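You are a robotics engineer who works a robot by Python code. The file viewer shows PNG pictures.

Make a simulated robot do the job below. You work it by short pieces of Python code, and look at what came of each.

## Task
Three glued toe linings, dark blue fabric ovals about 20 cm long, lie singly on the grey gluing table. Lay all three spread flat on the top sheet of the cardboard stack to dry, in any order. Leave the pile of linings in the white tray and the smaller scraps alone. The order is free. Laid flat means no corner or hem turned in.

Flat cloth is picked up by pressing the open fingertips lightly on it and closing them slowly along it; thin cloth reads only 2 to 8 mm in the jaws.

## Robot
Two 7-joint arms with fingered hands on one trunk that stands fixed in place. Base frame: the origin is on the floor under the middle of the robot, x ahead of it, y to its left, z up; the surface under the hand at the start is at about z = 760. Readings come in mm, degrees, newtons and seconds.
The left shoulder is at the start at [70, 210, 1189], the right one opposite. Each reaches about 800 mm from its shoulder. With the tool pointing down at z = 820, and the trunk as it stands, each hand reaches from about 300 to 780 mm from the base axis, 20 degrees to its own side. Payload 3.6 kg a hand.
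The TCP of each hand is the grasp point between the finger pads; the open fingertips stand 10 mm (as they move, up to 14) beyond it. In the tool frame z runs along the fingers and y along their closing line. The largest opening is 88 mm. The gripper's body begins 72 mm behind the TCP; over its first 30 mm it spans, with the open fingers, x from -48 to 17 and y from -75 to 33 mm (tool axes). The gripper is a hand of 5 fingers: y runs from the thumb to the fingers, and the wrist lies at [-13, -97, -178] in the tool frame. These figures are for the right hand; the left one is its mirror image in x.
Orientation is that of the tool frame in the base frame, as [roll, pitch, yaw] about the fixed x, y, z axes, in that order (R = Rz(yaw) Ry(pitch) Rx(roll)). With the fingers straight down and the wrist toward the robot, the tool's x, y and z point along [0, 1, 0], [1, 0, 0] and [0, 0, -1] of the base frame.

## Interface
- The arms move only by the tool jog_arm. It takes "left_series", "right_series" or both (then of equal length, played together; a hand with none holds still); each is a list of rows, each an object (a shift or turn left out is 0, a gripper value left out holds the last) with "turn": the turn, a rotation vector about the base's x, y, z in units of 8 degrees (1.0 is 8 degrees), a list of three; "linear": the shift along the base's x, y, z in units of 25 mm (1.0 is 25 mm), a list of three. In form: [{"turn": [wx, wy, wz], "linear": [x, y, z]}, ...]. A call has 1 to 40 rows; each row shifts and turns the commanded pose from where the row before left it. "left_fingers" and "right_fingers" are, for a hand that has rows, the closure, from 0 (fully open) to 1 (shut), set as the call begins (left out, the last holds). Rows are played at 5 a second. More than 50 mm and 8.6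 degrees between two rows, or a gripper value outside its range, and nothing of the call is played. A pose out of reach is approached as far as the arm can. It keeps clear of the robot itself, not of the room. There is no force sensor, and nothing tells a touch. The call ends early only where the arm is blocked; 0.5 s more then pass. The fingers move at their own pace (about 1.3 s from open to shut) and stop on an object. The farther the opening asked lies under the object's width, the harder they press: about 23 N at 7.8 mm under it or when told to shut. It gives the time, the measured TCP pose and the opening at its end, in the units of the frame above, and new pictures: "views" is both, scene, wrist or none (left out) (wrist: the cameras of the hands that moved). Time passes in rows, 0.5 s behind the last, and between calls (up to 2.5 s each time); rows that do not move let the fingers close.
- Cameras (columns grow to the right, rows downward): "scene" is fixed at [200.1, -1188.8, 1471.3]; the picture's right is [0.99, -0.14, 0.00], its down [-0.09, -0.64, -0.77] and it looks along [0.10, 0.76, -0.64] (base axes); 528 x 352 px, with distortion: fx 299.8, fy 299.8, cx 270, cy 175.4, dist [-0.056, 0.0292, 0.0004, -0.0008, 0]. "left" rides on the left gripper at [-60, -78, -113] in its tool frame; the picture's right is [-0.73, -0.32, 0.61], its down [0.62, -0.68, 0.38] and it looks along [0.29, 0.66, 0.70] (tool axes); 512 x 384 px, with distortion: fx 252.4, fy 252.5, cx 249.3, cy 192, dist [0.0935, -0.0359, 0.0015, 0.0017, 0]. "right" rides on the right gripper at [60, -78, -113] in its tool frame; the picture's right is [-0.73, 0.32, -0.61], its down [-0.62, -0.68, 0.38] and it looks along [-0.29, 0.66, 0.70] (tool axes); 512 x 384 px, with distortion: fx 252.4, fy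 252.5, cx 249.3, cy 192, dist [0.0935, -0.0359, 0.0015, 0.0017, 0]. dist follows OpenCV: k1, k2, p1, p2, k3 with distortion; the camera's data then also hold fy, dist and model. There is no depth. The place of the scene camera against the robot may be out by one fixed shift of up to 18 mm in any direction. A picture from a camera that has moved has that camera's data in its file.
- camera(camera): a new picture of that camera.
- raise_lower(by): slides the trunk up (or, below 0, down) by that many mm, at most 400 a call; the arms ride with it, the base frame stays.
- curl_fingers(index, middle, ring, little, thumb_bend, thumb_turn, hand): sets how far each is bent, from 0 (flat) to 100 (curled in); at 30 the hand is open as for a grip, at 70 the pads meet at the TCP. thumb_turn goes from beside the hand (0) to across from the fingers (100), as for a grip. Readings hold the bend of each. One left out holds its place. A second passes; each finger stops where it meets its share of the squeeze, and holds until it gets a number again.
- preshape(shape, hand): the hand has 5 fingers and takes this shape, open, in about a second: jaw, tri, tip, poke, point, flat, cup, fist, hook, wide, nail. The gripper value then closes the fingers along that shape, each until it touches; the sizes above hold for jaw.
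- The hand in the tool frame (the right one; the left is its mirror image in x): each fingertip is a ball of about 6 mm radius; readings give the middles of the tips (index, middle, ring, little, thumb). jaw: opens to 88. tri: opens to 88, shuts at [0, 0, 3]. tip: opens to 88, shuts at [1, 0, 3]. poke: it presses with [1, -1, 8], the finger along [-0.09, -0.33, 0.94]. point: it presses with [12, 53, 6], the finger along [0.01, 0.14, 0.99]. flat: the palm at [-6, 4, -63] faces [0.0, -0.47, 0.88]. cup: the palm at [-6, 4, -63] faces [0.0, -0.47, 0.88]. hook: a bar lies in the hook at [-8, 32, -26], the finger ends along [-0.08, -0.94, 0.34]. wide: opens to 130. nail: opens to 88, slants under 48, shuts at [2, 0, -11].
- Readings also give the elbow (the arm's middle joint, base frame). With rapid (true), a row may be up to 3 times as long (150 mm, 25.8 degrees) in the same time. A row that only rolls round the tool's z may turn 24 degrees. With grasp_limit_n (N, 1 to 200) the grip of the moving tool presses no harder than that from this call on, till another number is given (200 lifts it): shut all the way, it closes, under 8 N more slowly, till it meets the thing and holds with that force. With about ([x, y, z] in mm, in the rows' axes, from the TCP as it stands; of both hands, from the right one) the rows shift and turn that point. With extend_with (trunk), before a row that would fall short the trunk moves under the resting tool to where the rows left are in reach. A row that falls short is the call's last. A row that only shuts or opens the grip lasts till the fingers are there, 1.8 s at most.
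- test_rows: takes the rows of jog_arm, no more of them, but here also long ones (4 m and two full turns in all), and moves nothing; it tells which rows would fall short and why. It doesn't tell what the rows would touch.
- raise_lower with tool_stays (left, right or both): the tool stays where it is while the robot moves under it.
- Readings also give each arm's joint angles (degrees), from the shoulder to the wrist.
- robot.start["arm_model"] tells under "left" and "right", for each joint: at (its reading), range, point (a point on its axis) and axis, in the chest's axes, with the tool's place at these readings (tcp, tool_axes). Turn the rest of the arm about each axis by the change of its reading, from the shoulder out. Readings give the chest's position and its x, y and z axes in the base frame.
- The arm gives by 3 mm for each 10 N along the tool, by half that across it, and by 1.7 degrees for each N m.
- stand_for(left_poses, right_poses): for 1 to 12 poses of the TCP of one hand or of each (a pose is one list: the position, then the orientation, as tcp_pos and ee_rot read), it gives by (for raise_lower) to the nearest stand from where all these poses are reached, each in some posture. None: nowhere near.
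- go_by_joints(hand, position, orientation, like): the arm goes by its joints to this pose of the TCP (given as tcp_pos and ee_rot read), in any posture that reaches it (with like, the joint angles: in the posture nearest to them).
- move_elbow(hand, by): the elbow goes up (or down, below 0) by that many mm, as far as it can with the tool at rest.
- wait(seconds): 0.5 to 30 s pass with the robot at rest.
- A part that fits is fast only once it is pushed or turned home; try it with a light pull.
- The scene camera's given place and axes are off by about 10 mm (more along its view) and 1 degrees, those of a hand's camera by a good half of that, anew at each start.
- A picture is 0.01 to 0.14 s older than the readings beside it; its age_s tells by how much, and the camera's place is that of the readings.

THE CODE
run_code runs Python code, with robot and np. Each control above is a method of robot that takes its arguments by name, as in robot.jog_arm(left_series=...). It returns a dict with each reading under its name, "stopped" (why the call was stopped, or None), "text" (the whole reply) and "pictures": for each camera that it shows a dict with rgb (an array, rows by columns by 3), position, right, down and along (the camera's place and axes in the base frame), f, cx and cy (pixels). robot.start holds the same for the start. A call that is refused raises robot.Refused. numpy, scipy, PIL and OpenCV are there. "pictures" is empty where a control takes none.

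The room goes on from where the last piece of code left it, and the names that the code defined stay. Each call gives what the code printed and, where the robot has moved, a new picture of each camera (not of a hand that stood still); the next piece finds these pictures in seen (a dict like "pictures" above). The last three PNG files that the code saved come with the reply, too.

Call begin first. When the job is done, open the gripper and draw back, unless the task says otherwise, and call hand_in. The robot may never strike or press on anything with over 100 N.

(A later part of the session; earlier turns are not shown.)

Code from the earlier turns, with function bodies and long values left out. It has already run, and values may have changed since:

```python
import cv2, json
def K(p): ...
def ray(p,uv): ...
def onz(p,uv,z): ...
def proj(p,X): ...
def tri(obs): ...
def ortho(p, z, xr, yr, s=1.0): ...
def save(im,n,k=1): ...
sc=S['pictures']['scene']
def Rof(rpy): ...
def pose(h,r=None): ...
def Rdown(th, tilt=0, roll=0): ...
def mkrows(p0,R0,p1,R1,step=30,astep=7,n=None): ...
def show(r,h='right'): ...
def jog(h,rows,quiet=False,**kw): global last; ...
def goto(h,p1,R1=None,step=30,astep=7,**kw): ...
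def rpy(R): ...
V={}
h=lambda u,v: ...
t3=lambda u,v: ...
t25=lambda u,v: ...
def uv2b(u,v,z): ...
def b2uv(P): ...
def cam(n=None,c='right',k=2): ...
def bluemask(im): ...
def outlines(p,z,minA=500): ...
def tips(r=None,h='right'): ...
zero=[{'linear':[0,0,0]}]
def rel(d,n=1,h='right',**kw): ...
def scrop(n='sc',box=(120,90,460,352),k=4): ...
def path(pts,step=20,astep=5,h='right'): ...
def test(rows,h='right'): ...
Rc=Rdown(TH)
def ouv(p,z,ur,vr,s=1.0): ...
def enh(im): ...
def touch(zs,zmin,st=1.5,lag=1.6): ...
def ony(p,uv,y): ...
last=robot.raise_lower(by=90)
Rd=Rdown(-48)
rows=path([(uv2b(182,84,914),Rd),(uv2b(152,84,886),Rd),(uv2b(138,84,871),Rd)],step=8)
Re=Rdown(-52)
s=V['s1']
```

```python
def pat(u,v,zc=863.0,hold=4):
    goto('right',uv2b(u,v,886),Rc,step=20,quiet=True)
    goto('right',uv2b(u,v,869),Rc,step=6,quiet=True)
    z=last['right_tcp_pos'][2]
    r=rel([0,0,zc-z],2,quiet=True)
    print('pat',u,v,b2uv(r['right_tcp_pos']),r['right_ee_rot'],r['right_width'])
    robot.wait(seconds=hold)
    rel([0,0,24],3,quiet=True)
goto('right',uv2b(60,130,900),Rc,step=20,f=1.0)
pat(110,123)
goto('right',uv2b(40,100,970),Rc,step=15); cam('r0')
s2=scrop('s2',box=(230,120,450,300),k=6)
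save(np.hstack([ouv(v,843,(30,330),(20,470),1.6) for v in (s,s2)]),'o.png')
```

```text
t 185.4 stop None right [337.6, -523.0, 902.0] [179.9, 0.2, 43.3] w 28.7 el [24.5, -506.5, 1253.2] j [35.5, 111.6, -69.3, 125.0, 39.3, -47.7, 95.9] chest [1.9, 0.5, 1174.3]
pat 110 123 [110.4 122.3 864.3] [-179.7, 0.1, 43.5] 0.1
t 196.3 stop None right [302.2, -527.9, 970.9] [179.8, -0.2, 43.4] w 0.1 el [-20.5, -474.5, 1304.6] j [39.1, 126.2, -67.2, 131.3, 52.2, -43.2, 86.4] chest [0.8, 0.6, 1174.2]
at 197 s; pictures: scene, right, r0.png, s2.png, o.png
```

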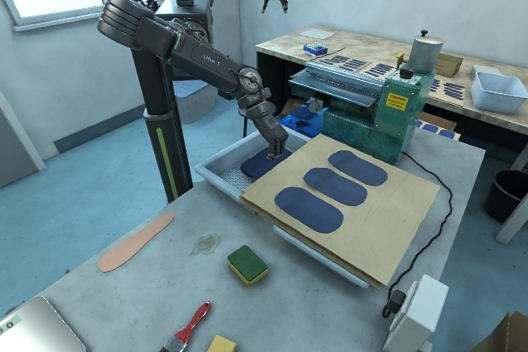

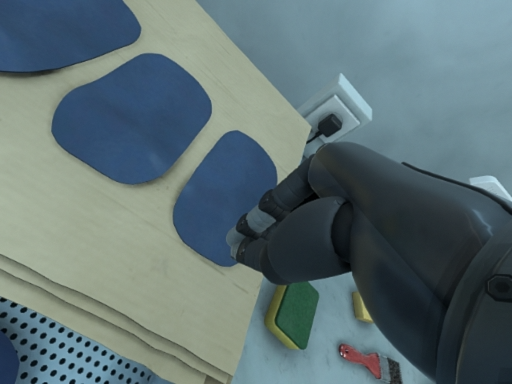

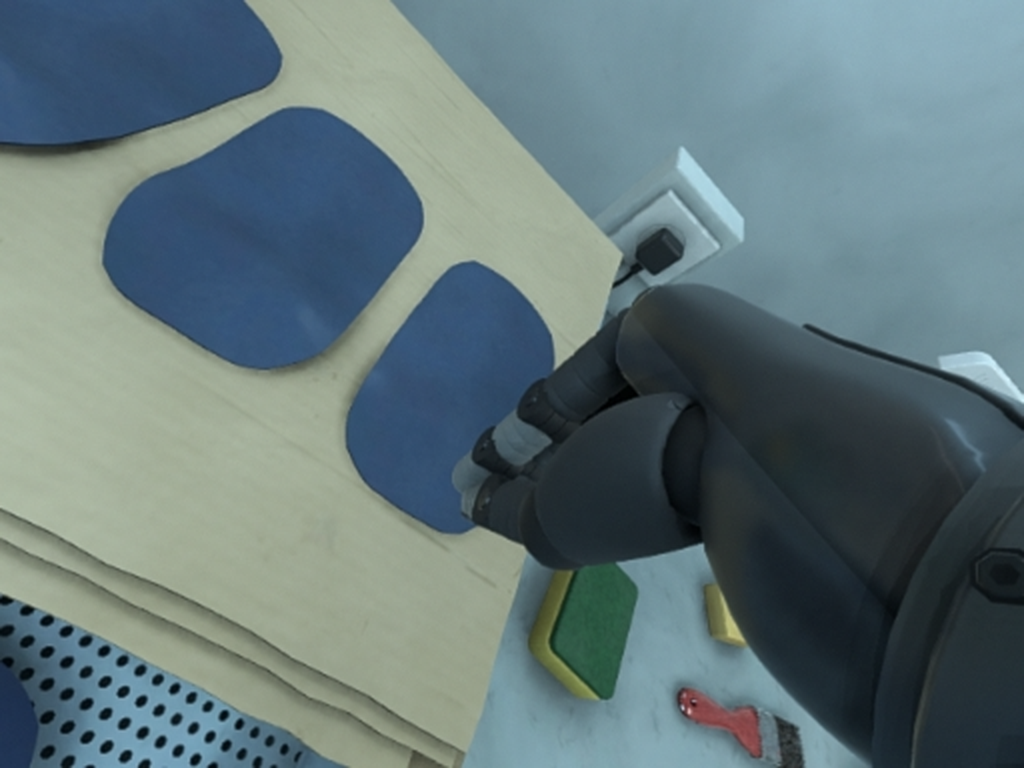

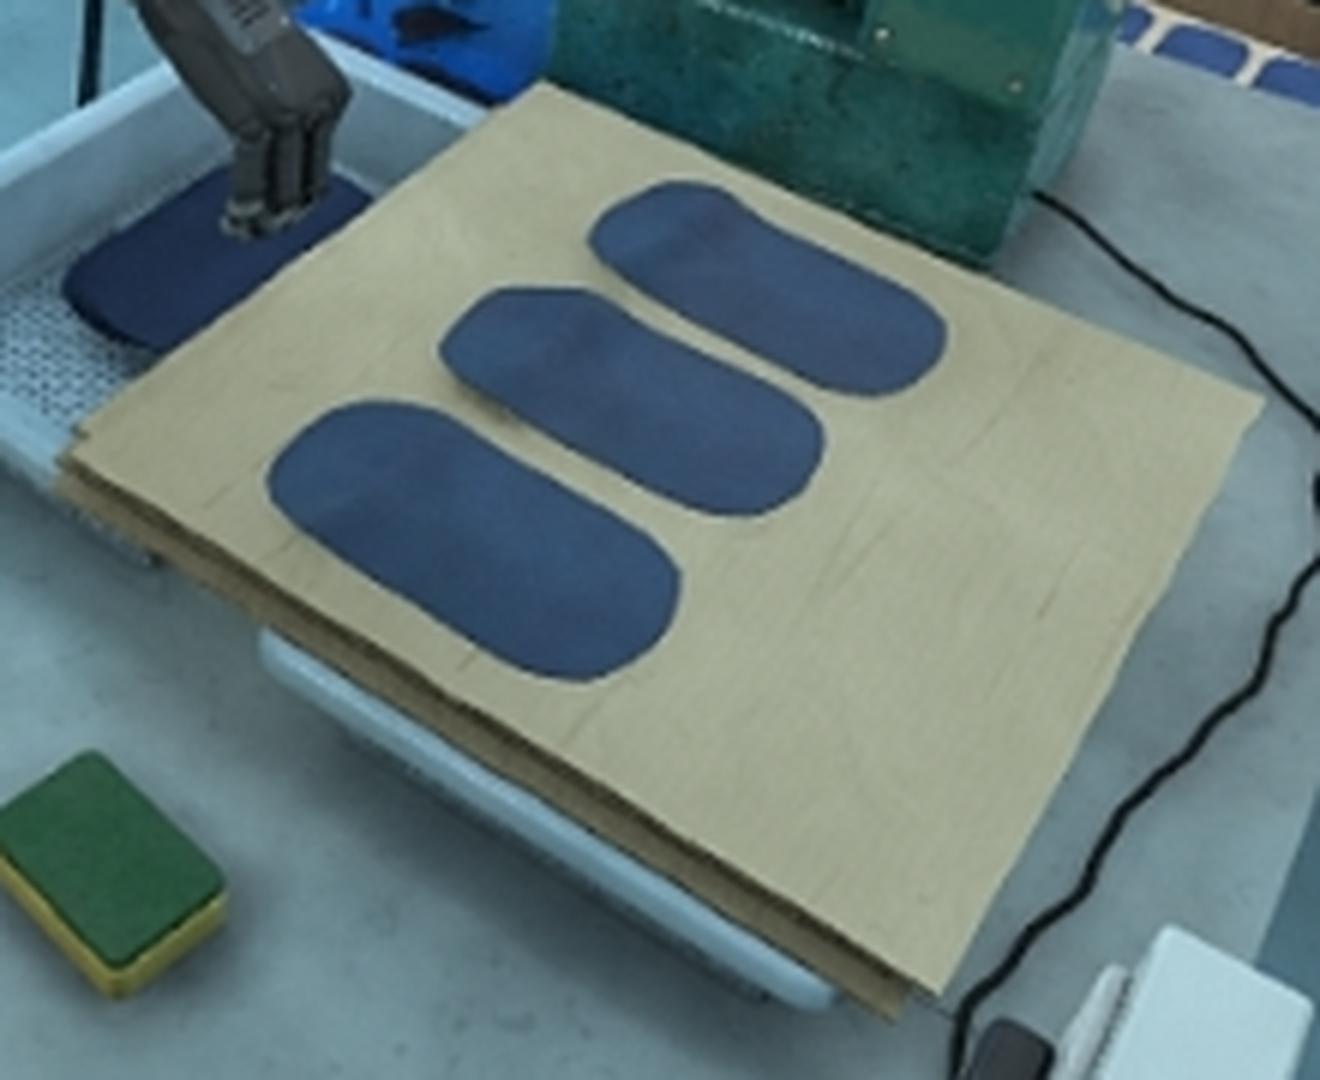

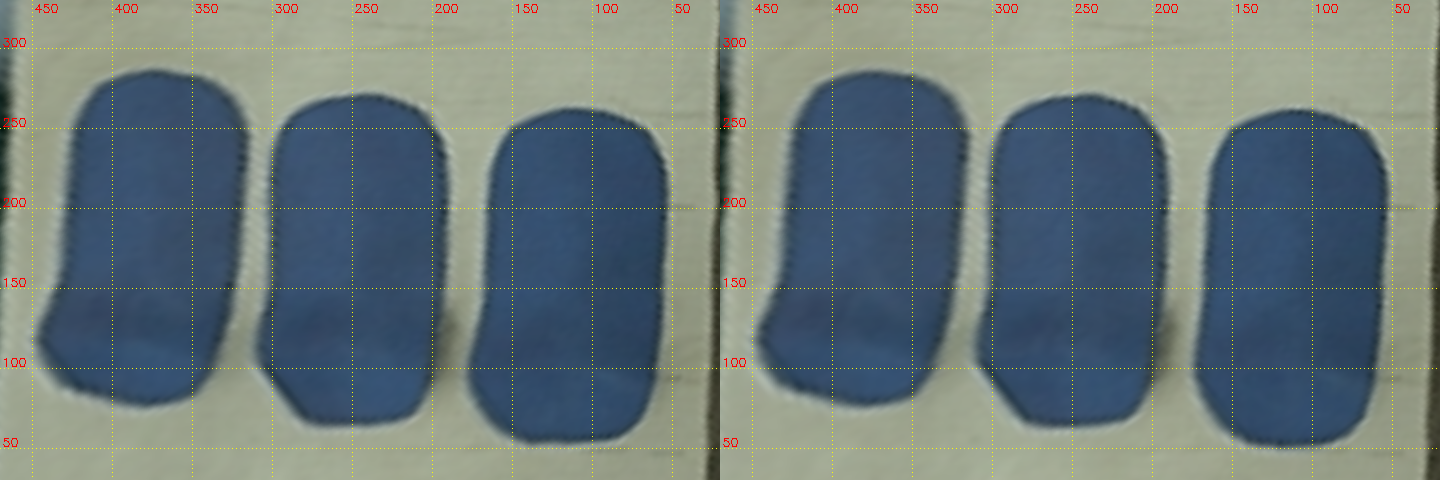

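```python
goto('right',uv2b(110,60,905),Rc,step=20)
for u_,v_ in [(114,56),(131,182),(130,216),(127,255),(128,314),(132,348),(134,384)]:
    pat(u_,v_,hold=5)
goto('right',uv2b(40,240,990),Rc,step=20); cam('r1')
s3=scrop('s3',box=(230,120,450,300),k=6)
save(np.hstack([ouv(v,843,(30,330),(20,470),1.6) for v in (s2,s3)]),'o.png')
outlines(V['r1'],850);
```

```text
t 200.5 stop None right [321.3, -607.6, 904.4] [180.0, 0.1, 43.4] w 0.1 el [17.3, -502.3, 1259.5] j [35.9, 114.5, -73.8, 110.6, 48.8, -32.3, 81.8] chest [0.9, 0.4, 1174.2]
pat 114 56 [114.9  56.1 865.5] [180.0, 0.1, 43.4] 0.1
pat 131 182 [129.4 180.5 864.7] [-179.9, -0.3, 43.9] 0.1
pat 130 216 [129.  218.  866.2] [179.9, 0.1, 43.4] 0.1
pat 127 255 [127.2 254.7 865.2] [179.7, -0.5, 43.2] 0.1
pat 128 314 [127.3 314.3 864.9] [179.9, -0.1, 43.3] 0.1
pat 132 348 [131.8 347.9 865.5] [179.7, -0.1, 43.4] 0.1
pat 134 384 [135.2 384.5 866.7] [179.9, 0.0, 43.3] 0.1
t 268.4 stop None right [433.7, -425.6, 971.1] [-180.0, -0.1, 44.0] w 0.1 el [108.7, -515.8, 1182.2] j [115.2, 88.2, -122.1, 125.3, 49.2, -81.0, 88.4] chest [1.4, -1.0, 1180.8]
c(342,-601) ang -83.2 len 146 wid 95 area 8205 | u 68..195 v 36..135
c(489,-533) ang -41.4 len 193 wid 102 area 10763 | u 76..269 v 164..270
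c(577,-465) ang -51.4 len 196 wid 106 area 18395 | u 84..281 v 288..402
at 269 s; pictures: scene, right, r1.png, s3.png, o.png
```

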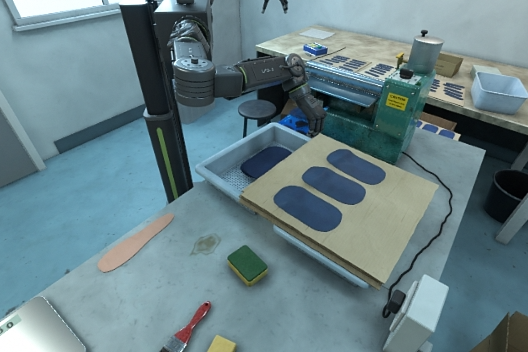

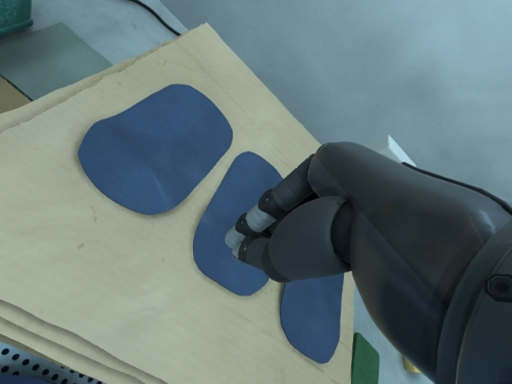

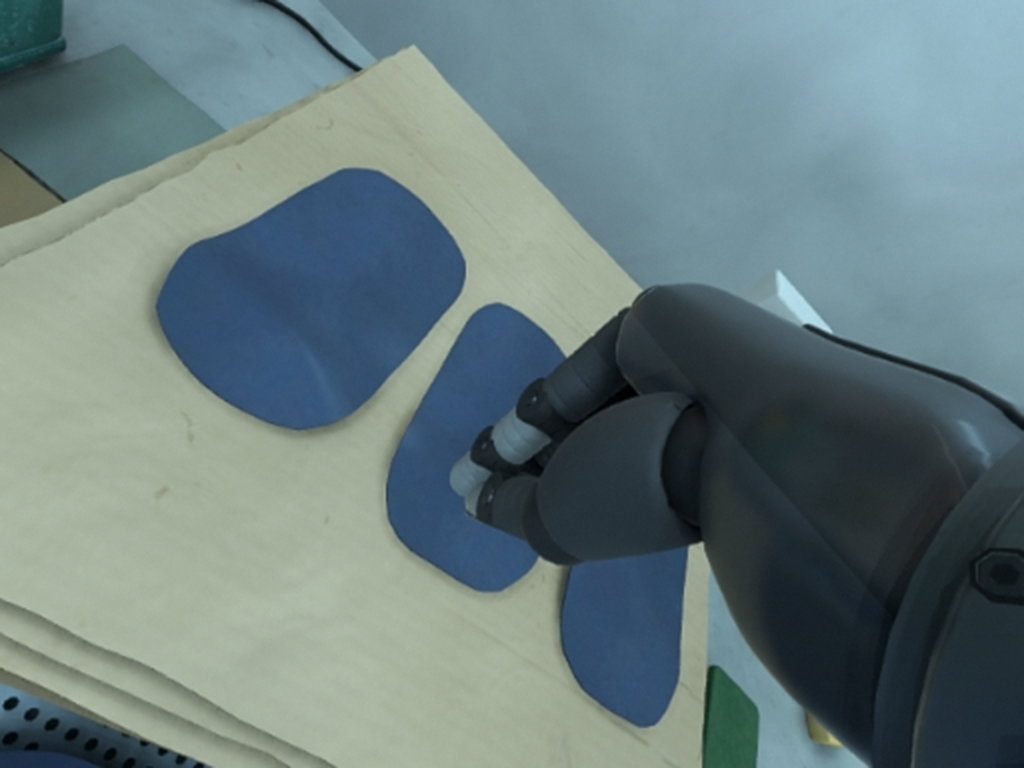

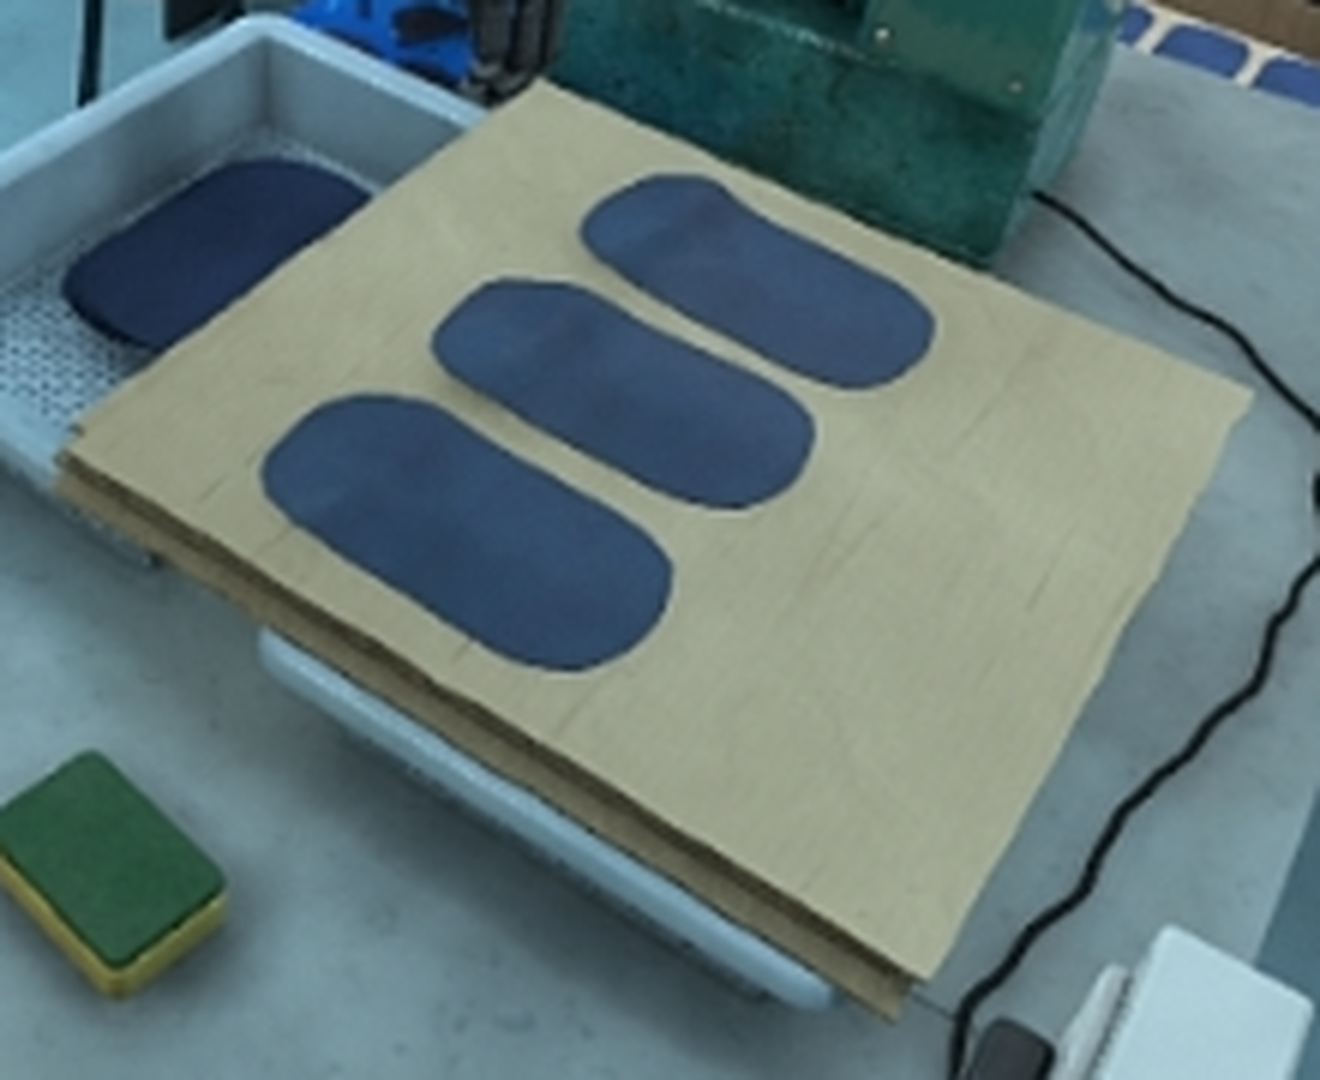

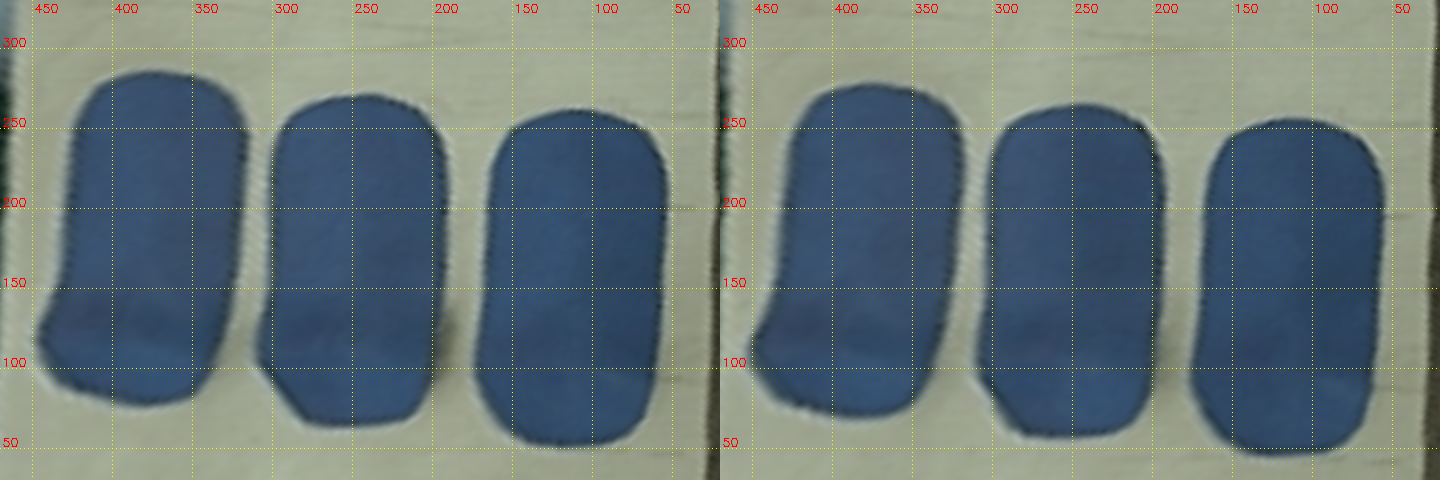

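```python
rows=path([(uv2b(60,260,1040),Rc)],step=20)
if test(rows): jog('right',rows,f=0.0,grasp_limit_n=200)
cam('z0');outlines(V['z0'],850)
rows=path([([330,-480,1100],Rc)],step=20)
if test(rows): jog('right',rows)
robot.wait(seconds=3)
cam('z1');outlines(V['z1'],850)
sf=robot.camera(camera='scene')['pictures']['scene']
d=np.abs(cv2.GaussianBlur(sf['rgb'],(3,3),0).astype(int)-cv2.GaussianBlur(sc['rgb'],(3,3),0)).max(2)
save(np.vstack([np.hstack([sc['rgb'],sf['rgb']]),np.hstack([np.dstack([np.clip(d*4,0,255).astype('u1')]*3),(sf['rgb']//2+sc['rgb']//2)])]),'o.png',1.6)
print(tri([(V['r1'],h(413,45)),(sf,(230+1253/6-.4,120+395/6-.4))]),tri([(V['a'],h(272,29)),(sc,(230+1266/6-.4,120+402/6-.4))]))
```

```text
4 right hand would fall short: row 2, 3, 4 (row 2: joint 3, 6 at its end (1 is at the shoulder); short by 17.0 mm and 2.0 degrees; another posture of the arm reaches the last pose; with extend_with the robot looks for a place from which the rows are in reach)
c(342,-601) ang -83.2 len 146 wid 95 area 8261 | u 68..195 v 37..135
c(489,-533) ang -41.4 len 193 wid 102 area 10819 | u 76..269 v 163..270
c(577,-465) ang -51.3 len 197 wid 106 area 18395 | u 85..281 v 288..402
9 right hand would fall short: row 1, 2, 3, 4, 5, 6, 7, 8, 9 (row 1: joint 6 at its end (1 is at the shoulder); short by 17.0 mm and 0.0 degrees; another posture of the arm reaches the last pose; with extend_with the robot looks for a place from which the rows are in reach)
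c(342,-601) ang -83.4 len 147 wid 95 area 8262 | u 68..196 v 36..135
c(489,-533) ang -41.3 len 193 wid 102 area 10804 | u 76..270 v 163..270
c(577,-465) ang -51.3 len 196 wid 107 area 18389 | u 84..281 v 288..402
(array([ 812.2, -581.5,  852.2]), [np.float64(3.5736377968361146), np.float64(1.581272794561348)]) (array([ 814. , -589.1,  853.6]), [np.float64(3.402062738694597), np.float64(1.722056778405959)])
at 275 s; pictures: scene, z0.png, z1.png, o.png
```

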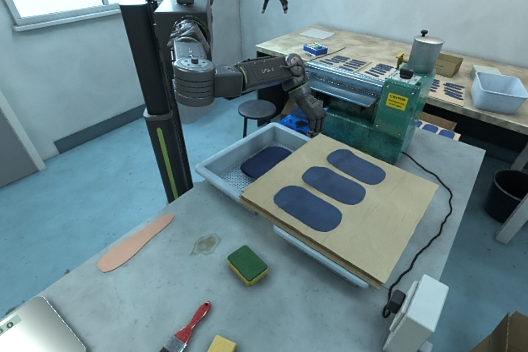

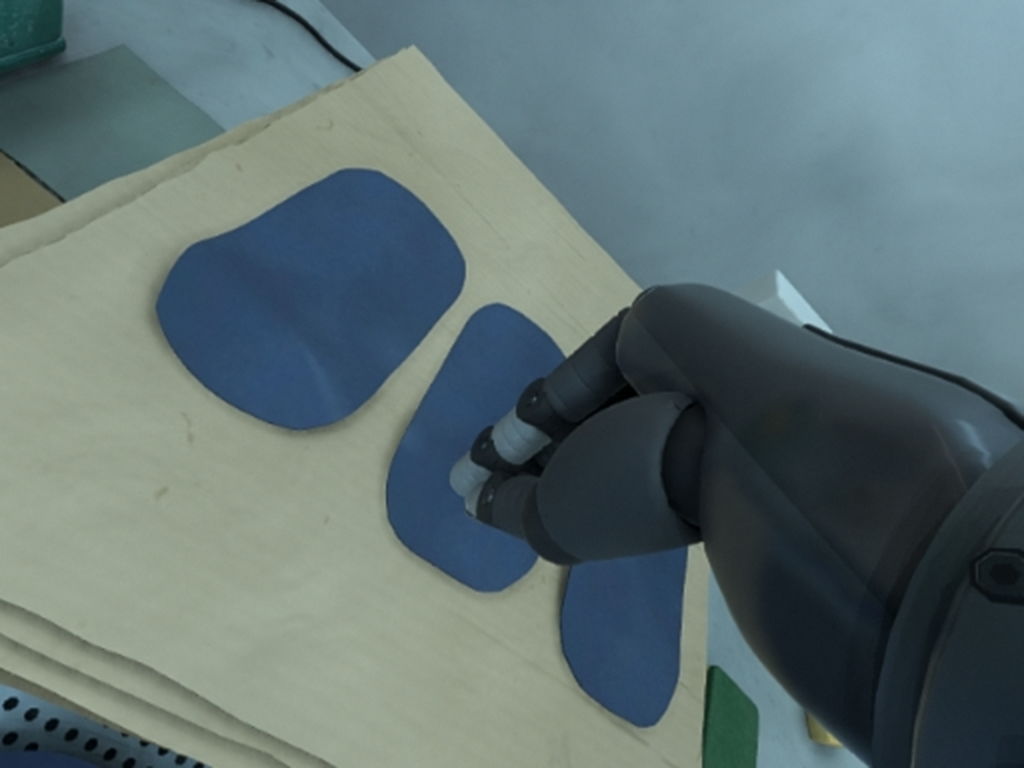

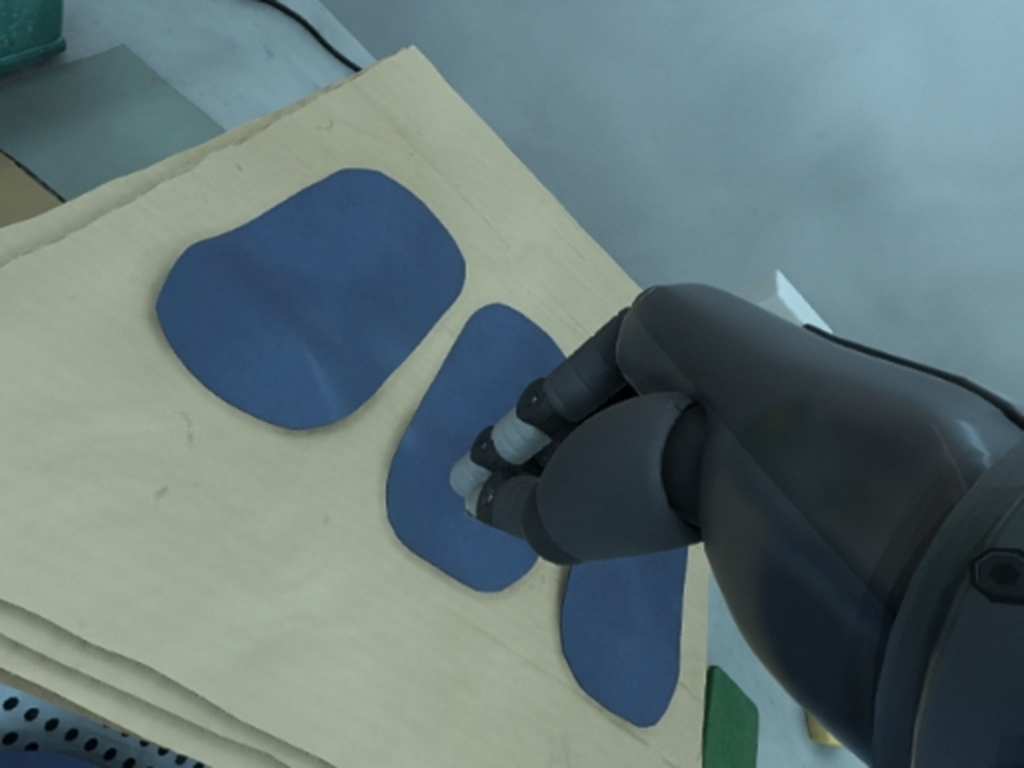

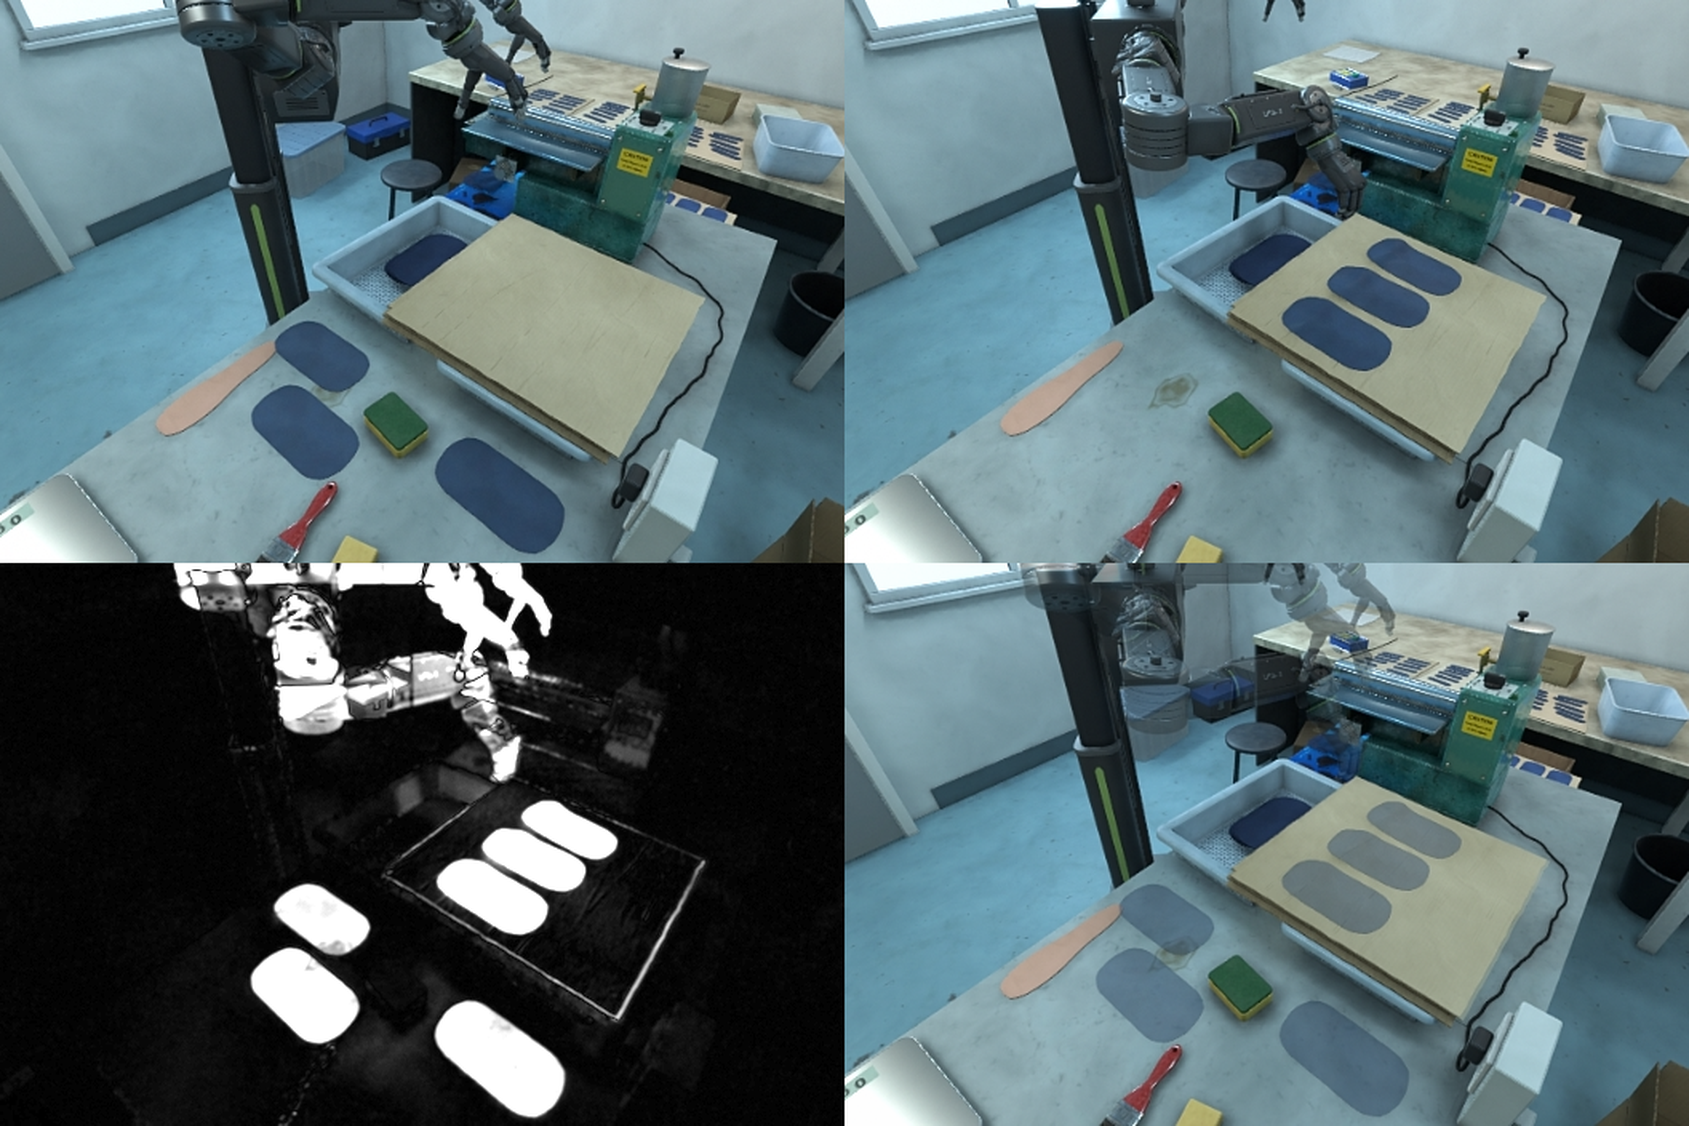

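```python
jog('right',zero*4,f=0.0,grasp_limit_n=200)
last=robot.raise_lower(by=120);show(last)
rows=path([(uv2b(10,110,1070),Rc)],step=20)
if test(rows): jog('right',rows)
cam('z2');outlines(V['z2'],850)
save(ouv(V['z2'],850,(-30,460),(-30,470),1.8),'o.png')
scrop('s4',box=(230,120,450,300),k=5);
```

```text
t 282.4 stop None right [433.7, -425.6, 971.3] [-180.0, -0.1, 44.0] w 82.9 el [108.7, -515.8, 1182.2] j [115.1, 88.2, -122.0, 125.3, 49.3, -81.0, 88.3] chest [1.4, -1.0, 1180.8]
t 284.3 stop None right [433.9, -425.8, 1089.2] [179.9, -0.1, 43.8] w 82.9 el [107.8, -516.7, 1300.4] j [121.0, 88.0, -127.8, 125.4, 49.5, -81.0, 88.5] chest [3.1, -1.2, 1299.8]
9 every row is in reach
t 286.8 stop None right [289.5, -502.1, 1072.5] [180.0, -0.1, 43.9] w 82.9 el [-71.2, -482.5, 1308.8] j [86.3, 122.8, -99.7, 136.8, 46.3, -64.2, 72.1] chest [-0.4, 0.6, 1301.3]
c(380,-631) ang -46.9 len 196 wid 104 area 18051 | u 70..265 v 34..139
c(480,-545) ang -45.7 len 194 wid 105 area 18273 | u 78..272 v 165..270
c(583,-475) ang -43.9 len 196 wid 114 area 16470 | u 88..283 v 288..399
at 287 s; pictures: scene, right, left, z2.png, o.png, s4.png
```

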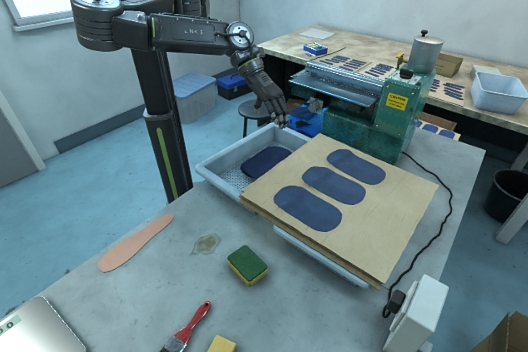

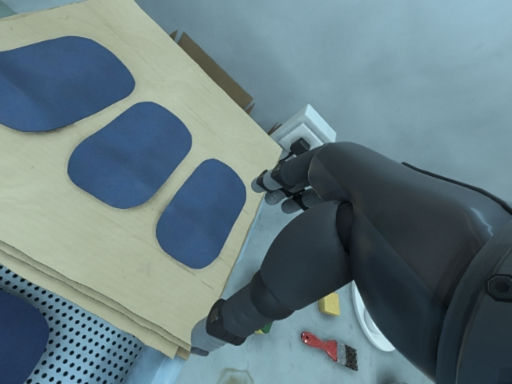

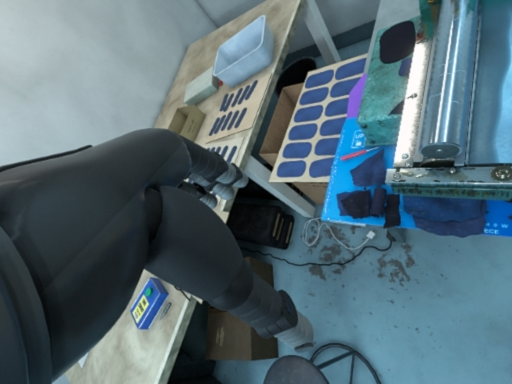

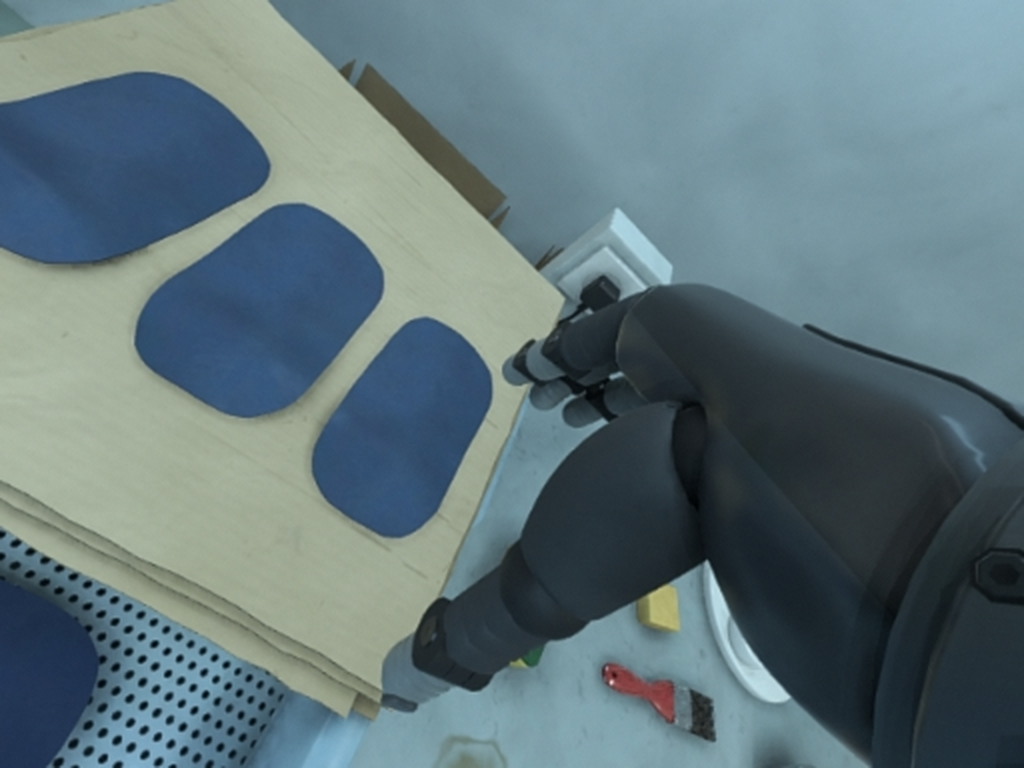

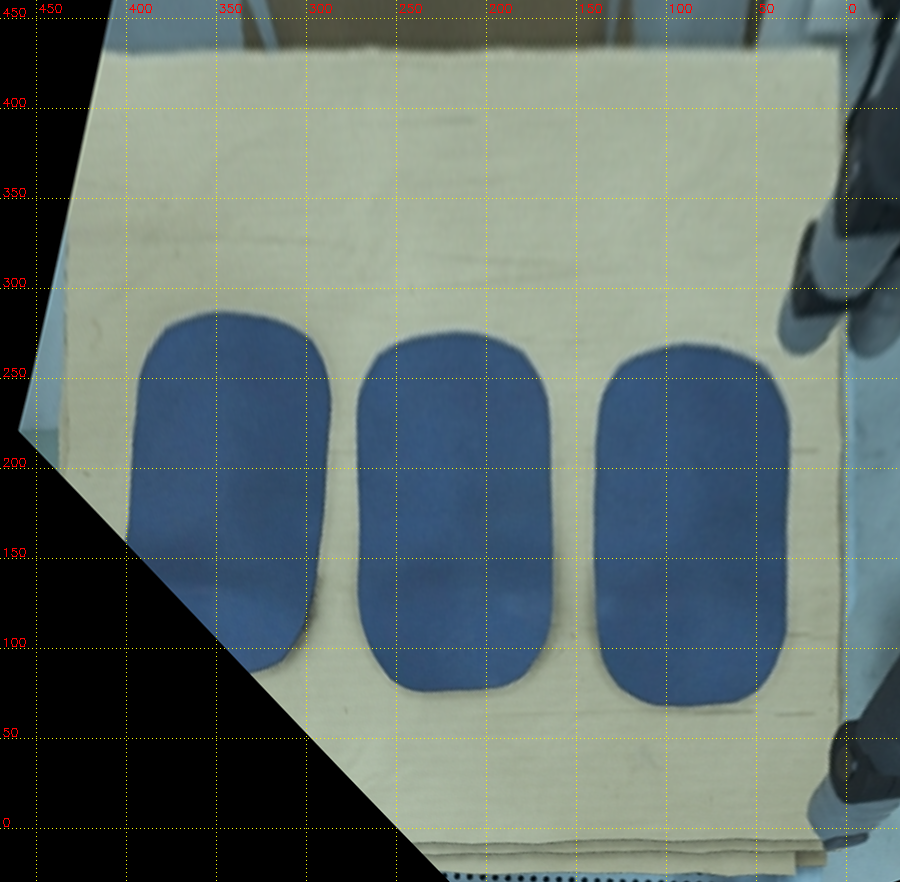

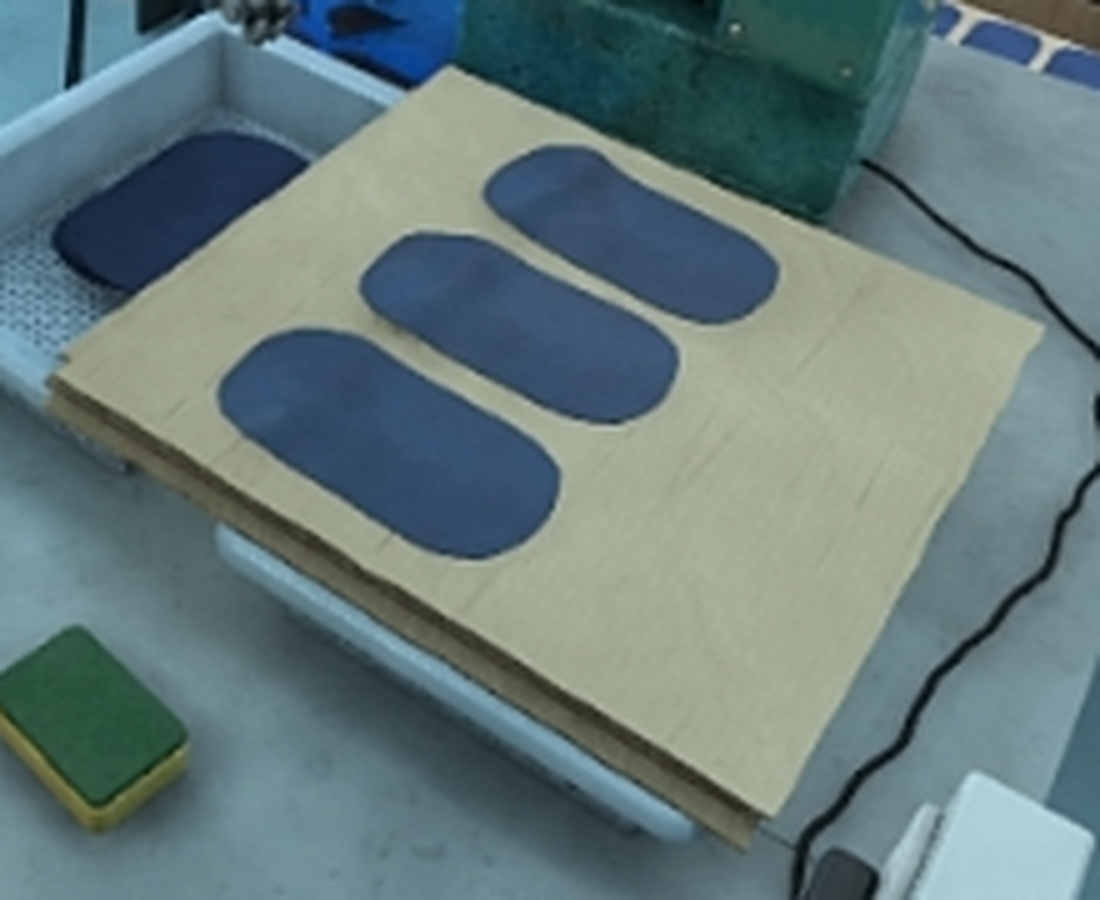

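```python
import io,contextlib
def getO(p,z,c):
    with contextlib.redirect_stdout(io.StringIO()): L=outlines(p,z)
    return min(L,key=lambda P:np.linalg.norm(P[:,:2].mean(0)-c))[:,:2]
def canon(q):
    M=cv2.moments(q.astype('f4'));c=np.array([M['m10'],M['m01']])/M['m00'];an=0.5*np.arctan2(2*M['mu11'],M['mu20']-M['mu02'])
    return (q-c)@np.array([[np.cos(an),-np.sin(an)],[np.sin(an),np.cos(an)]]),M['m00']
im=np.full((520,2100//1,3),255,'u1')[:, :1950].copy()
pairs=[(getO(V['d'],757.5,(70,-564)),getO(V['r1'],849,(577,-465))),(getO(sc,760,(45,-701)),getO(V['z2'],849,(480,-545))),(getO(V['n0'],757.5,(347,-869)),getO(V['z2'],849,(380,-631)))]
for i,(A,B) in enumerate(pairs):
    (A,a1),(B,a2)=canon(A),canon(B);print(round(a1),round(a2),round(a2/a1,3))
    for Q,col in((A,(255,0,0)),(B,(0,0,255))):
        cv2.polylines(im,[(Q*3+[325+650*i,260]).astype('i4')],True,col,1,cv2.LINE_AA)
save(im,'o.png')
```

```text
18823 18552 0.986
18965 18382 0.969
18920 18158 0.96
at 287 s; pictures: o.png
```

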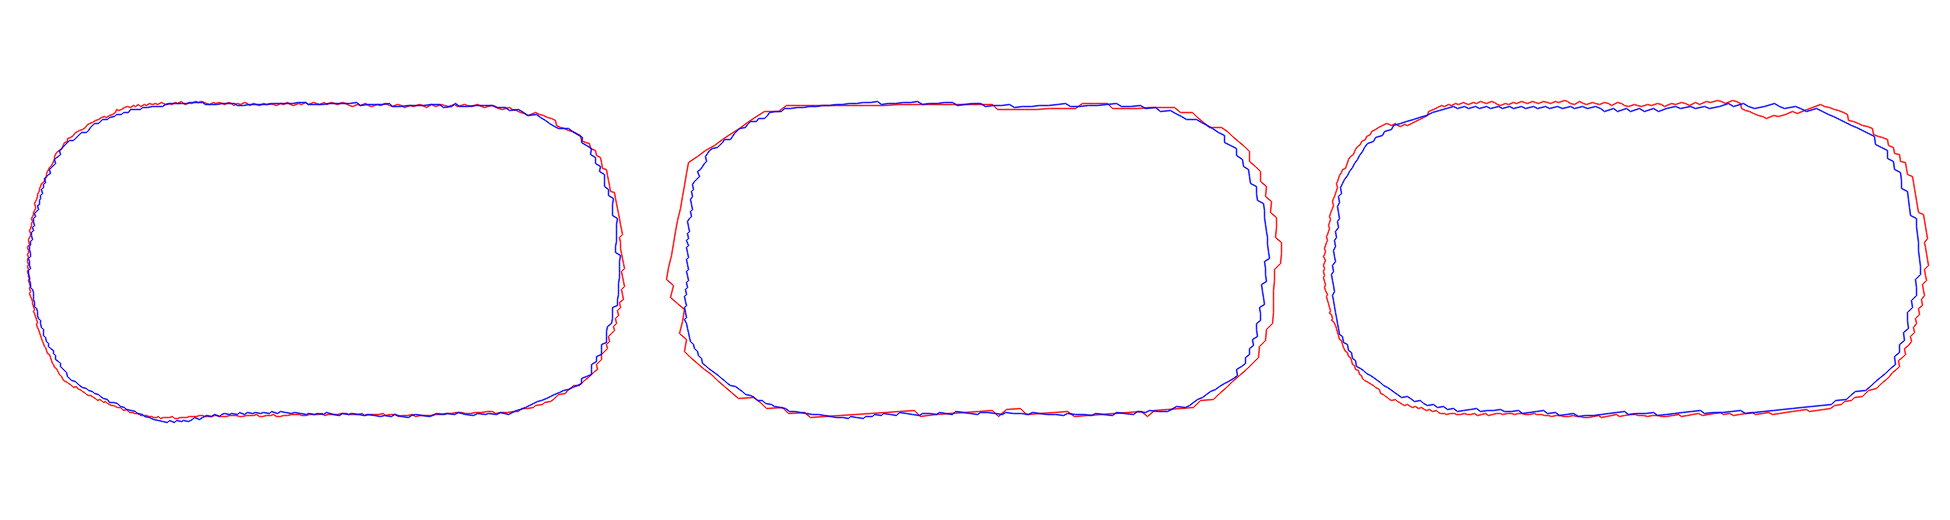

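```python
rows=path([(uv2b(75,175,905),Rc)],step=20)
if test(rows):
    jog('right',rows); cam('z3',k=2.5)
    save(np.hstack([ouv(V['z3'],849,(50,170),(150,290),4),ouv(V['c'],757.5,(-116,4),(-287,-147),4),ouv(V['l1'],757.5,(-116,4),(-287,-147),4)]),'o.png')
```

```text
10 every row is in reach
t 289.4 stop None right [380.0, -501.4, 902.4] [-179.9, 0.1, 43.4] w 82.9 el [96.8, -518.1, 1281.5] j [78.0, 88.3, -121.9, 109.4, 22.5, -50.0, 107.7] chest [2.1, 0.3, 1301.1]
at 289 s; pictures: scene, right, z3.png, o.png
```

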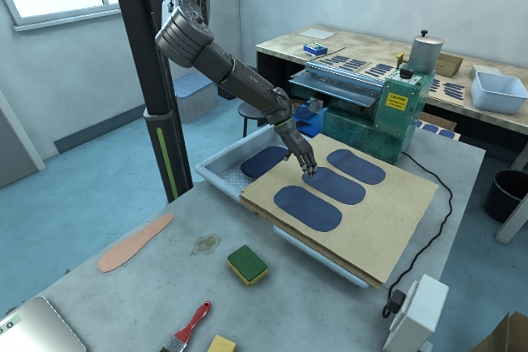

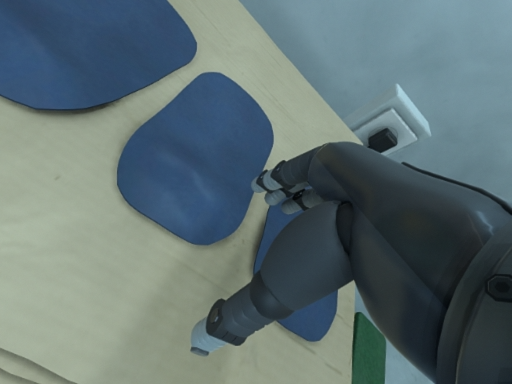

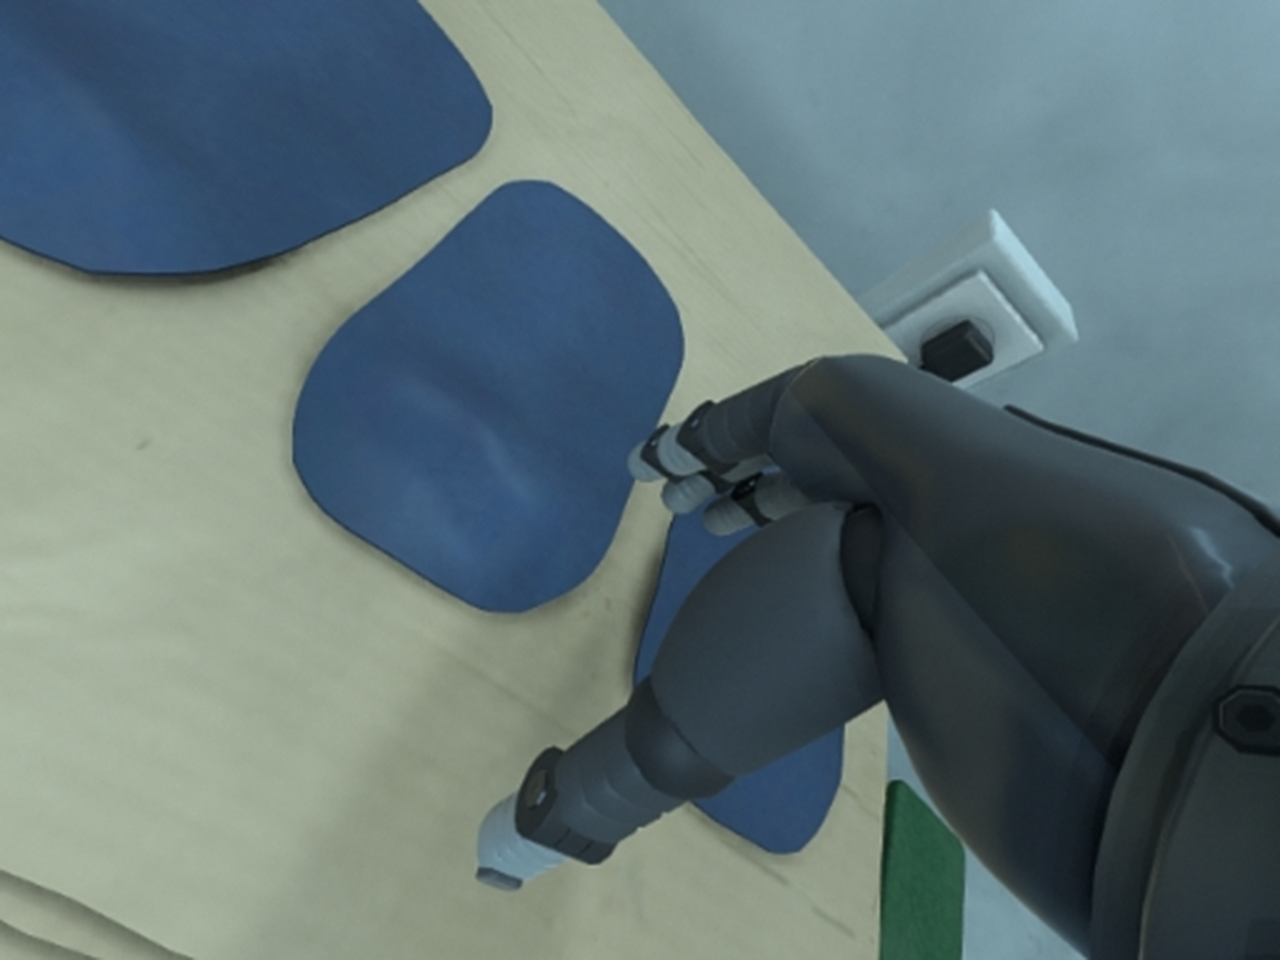

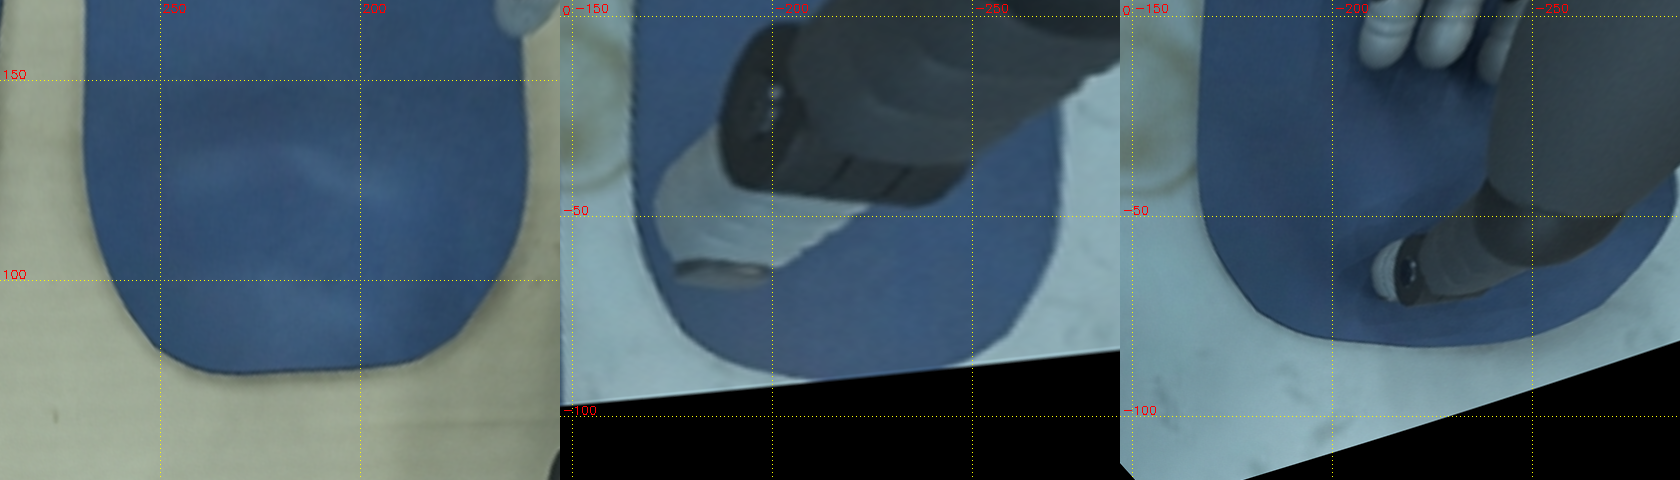

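```python
rows=path([(uv2b(60,160,960),Rc),(uv2b(0,90,1090),Rc)],step=20)
if test(rows): jog('right',rows)
```

```text
12 every row is in reach
t 292.4 stop None right [265.9, -506.4, 1091.0] [-179.9, 0.1, 43.4] w 82.9 el [-97.7, -470.2, 1318.7] j [82.5, 128.5, -93.5, 138.6, 51.4, -62.7, 68.4] chest [1.9, 0.6, 1299.9]
at 292 s; pictures: scene, right
```

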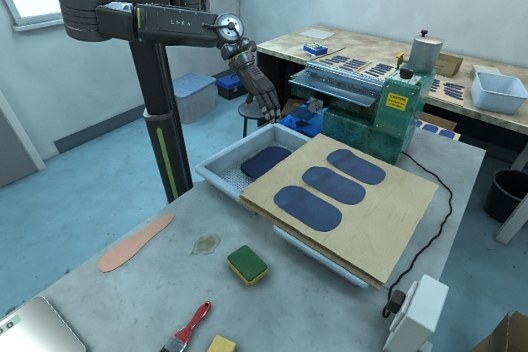

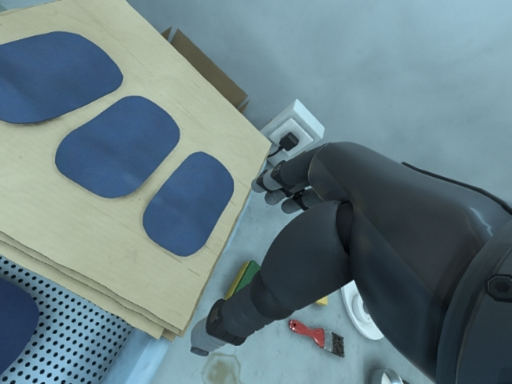

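Request:
hand_in()

```text
Handed in.
```

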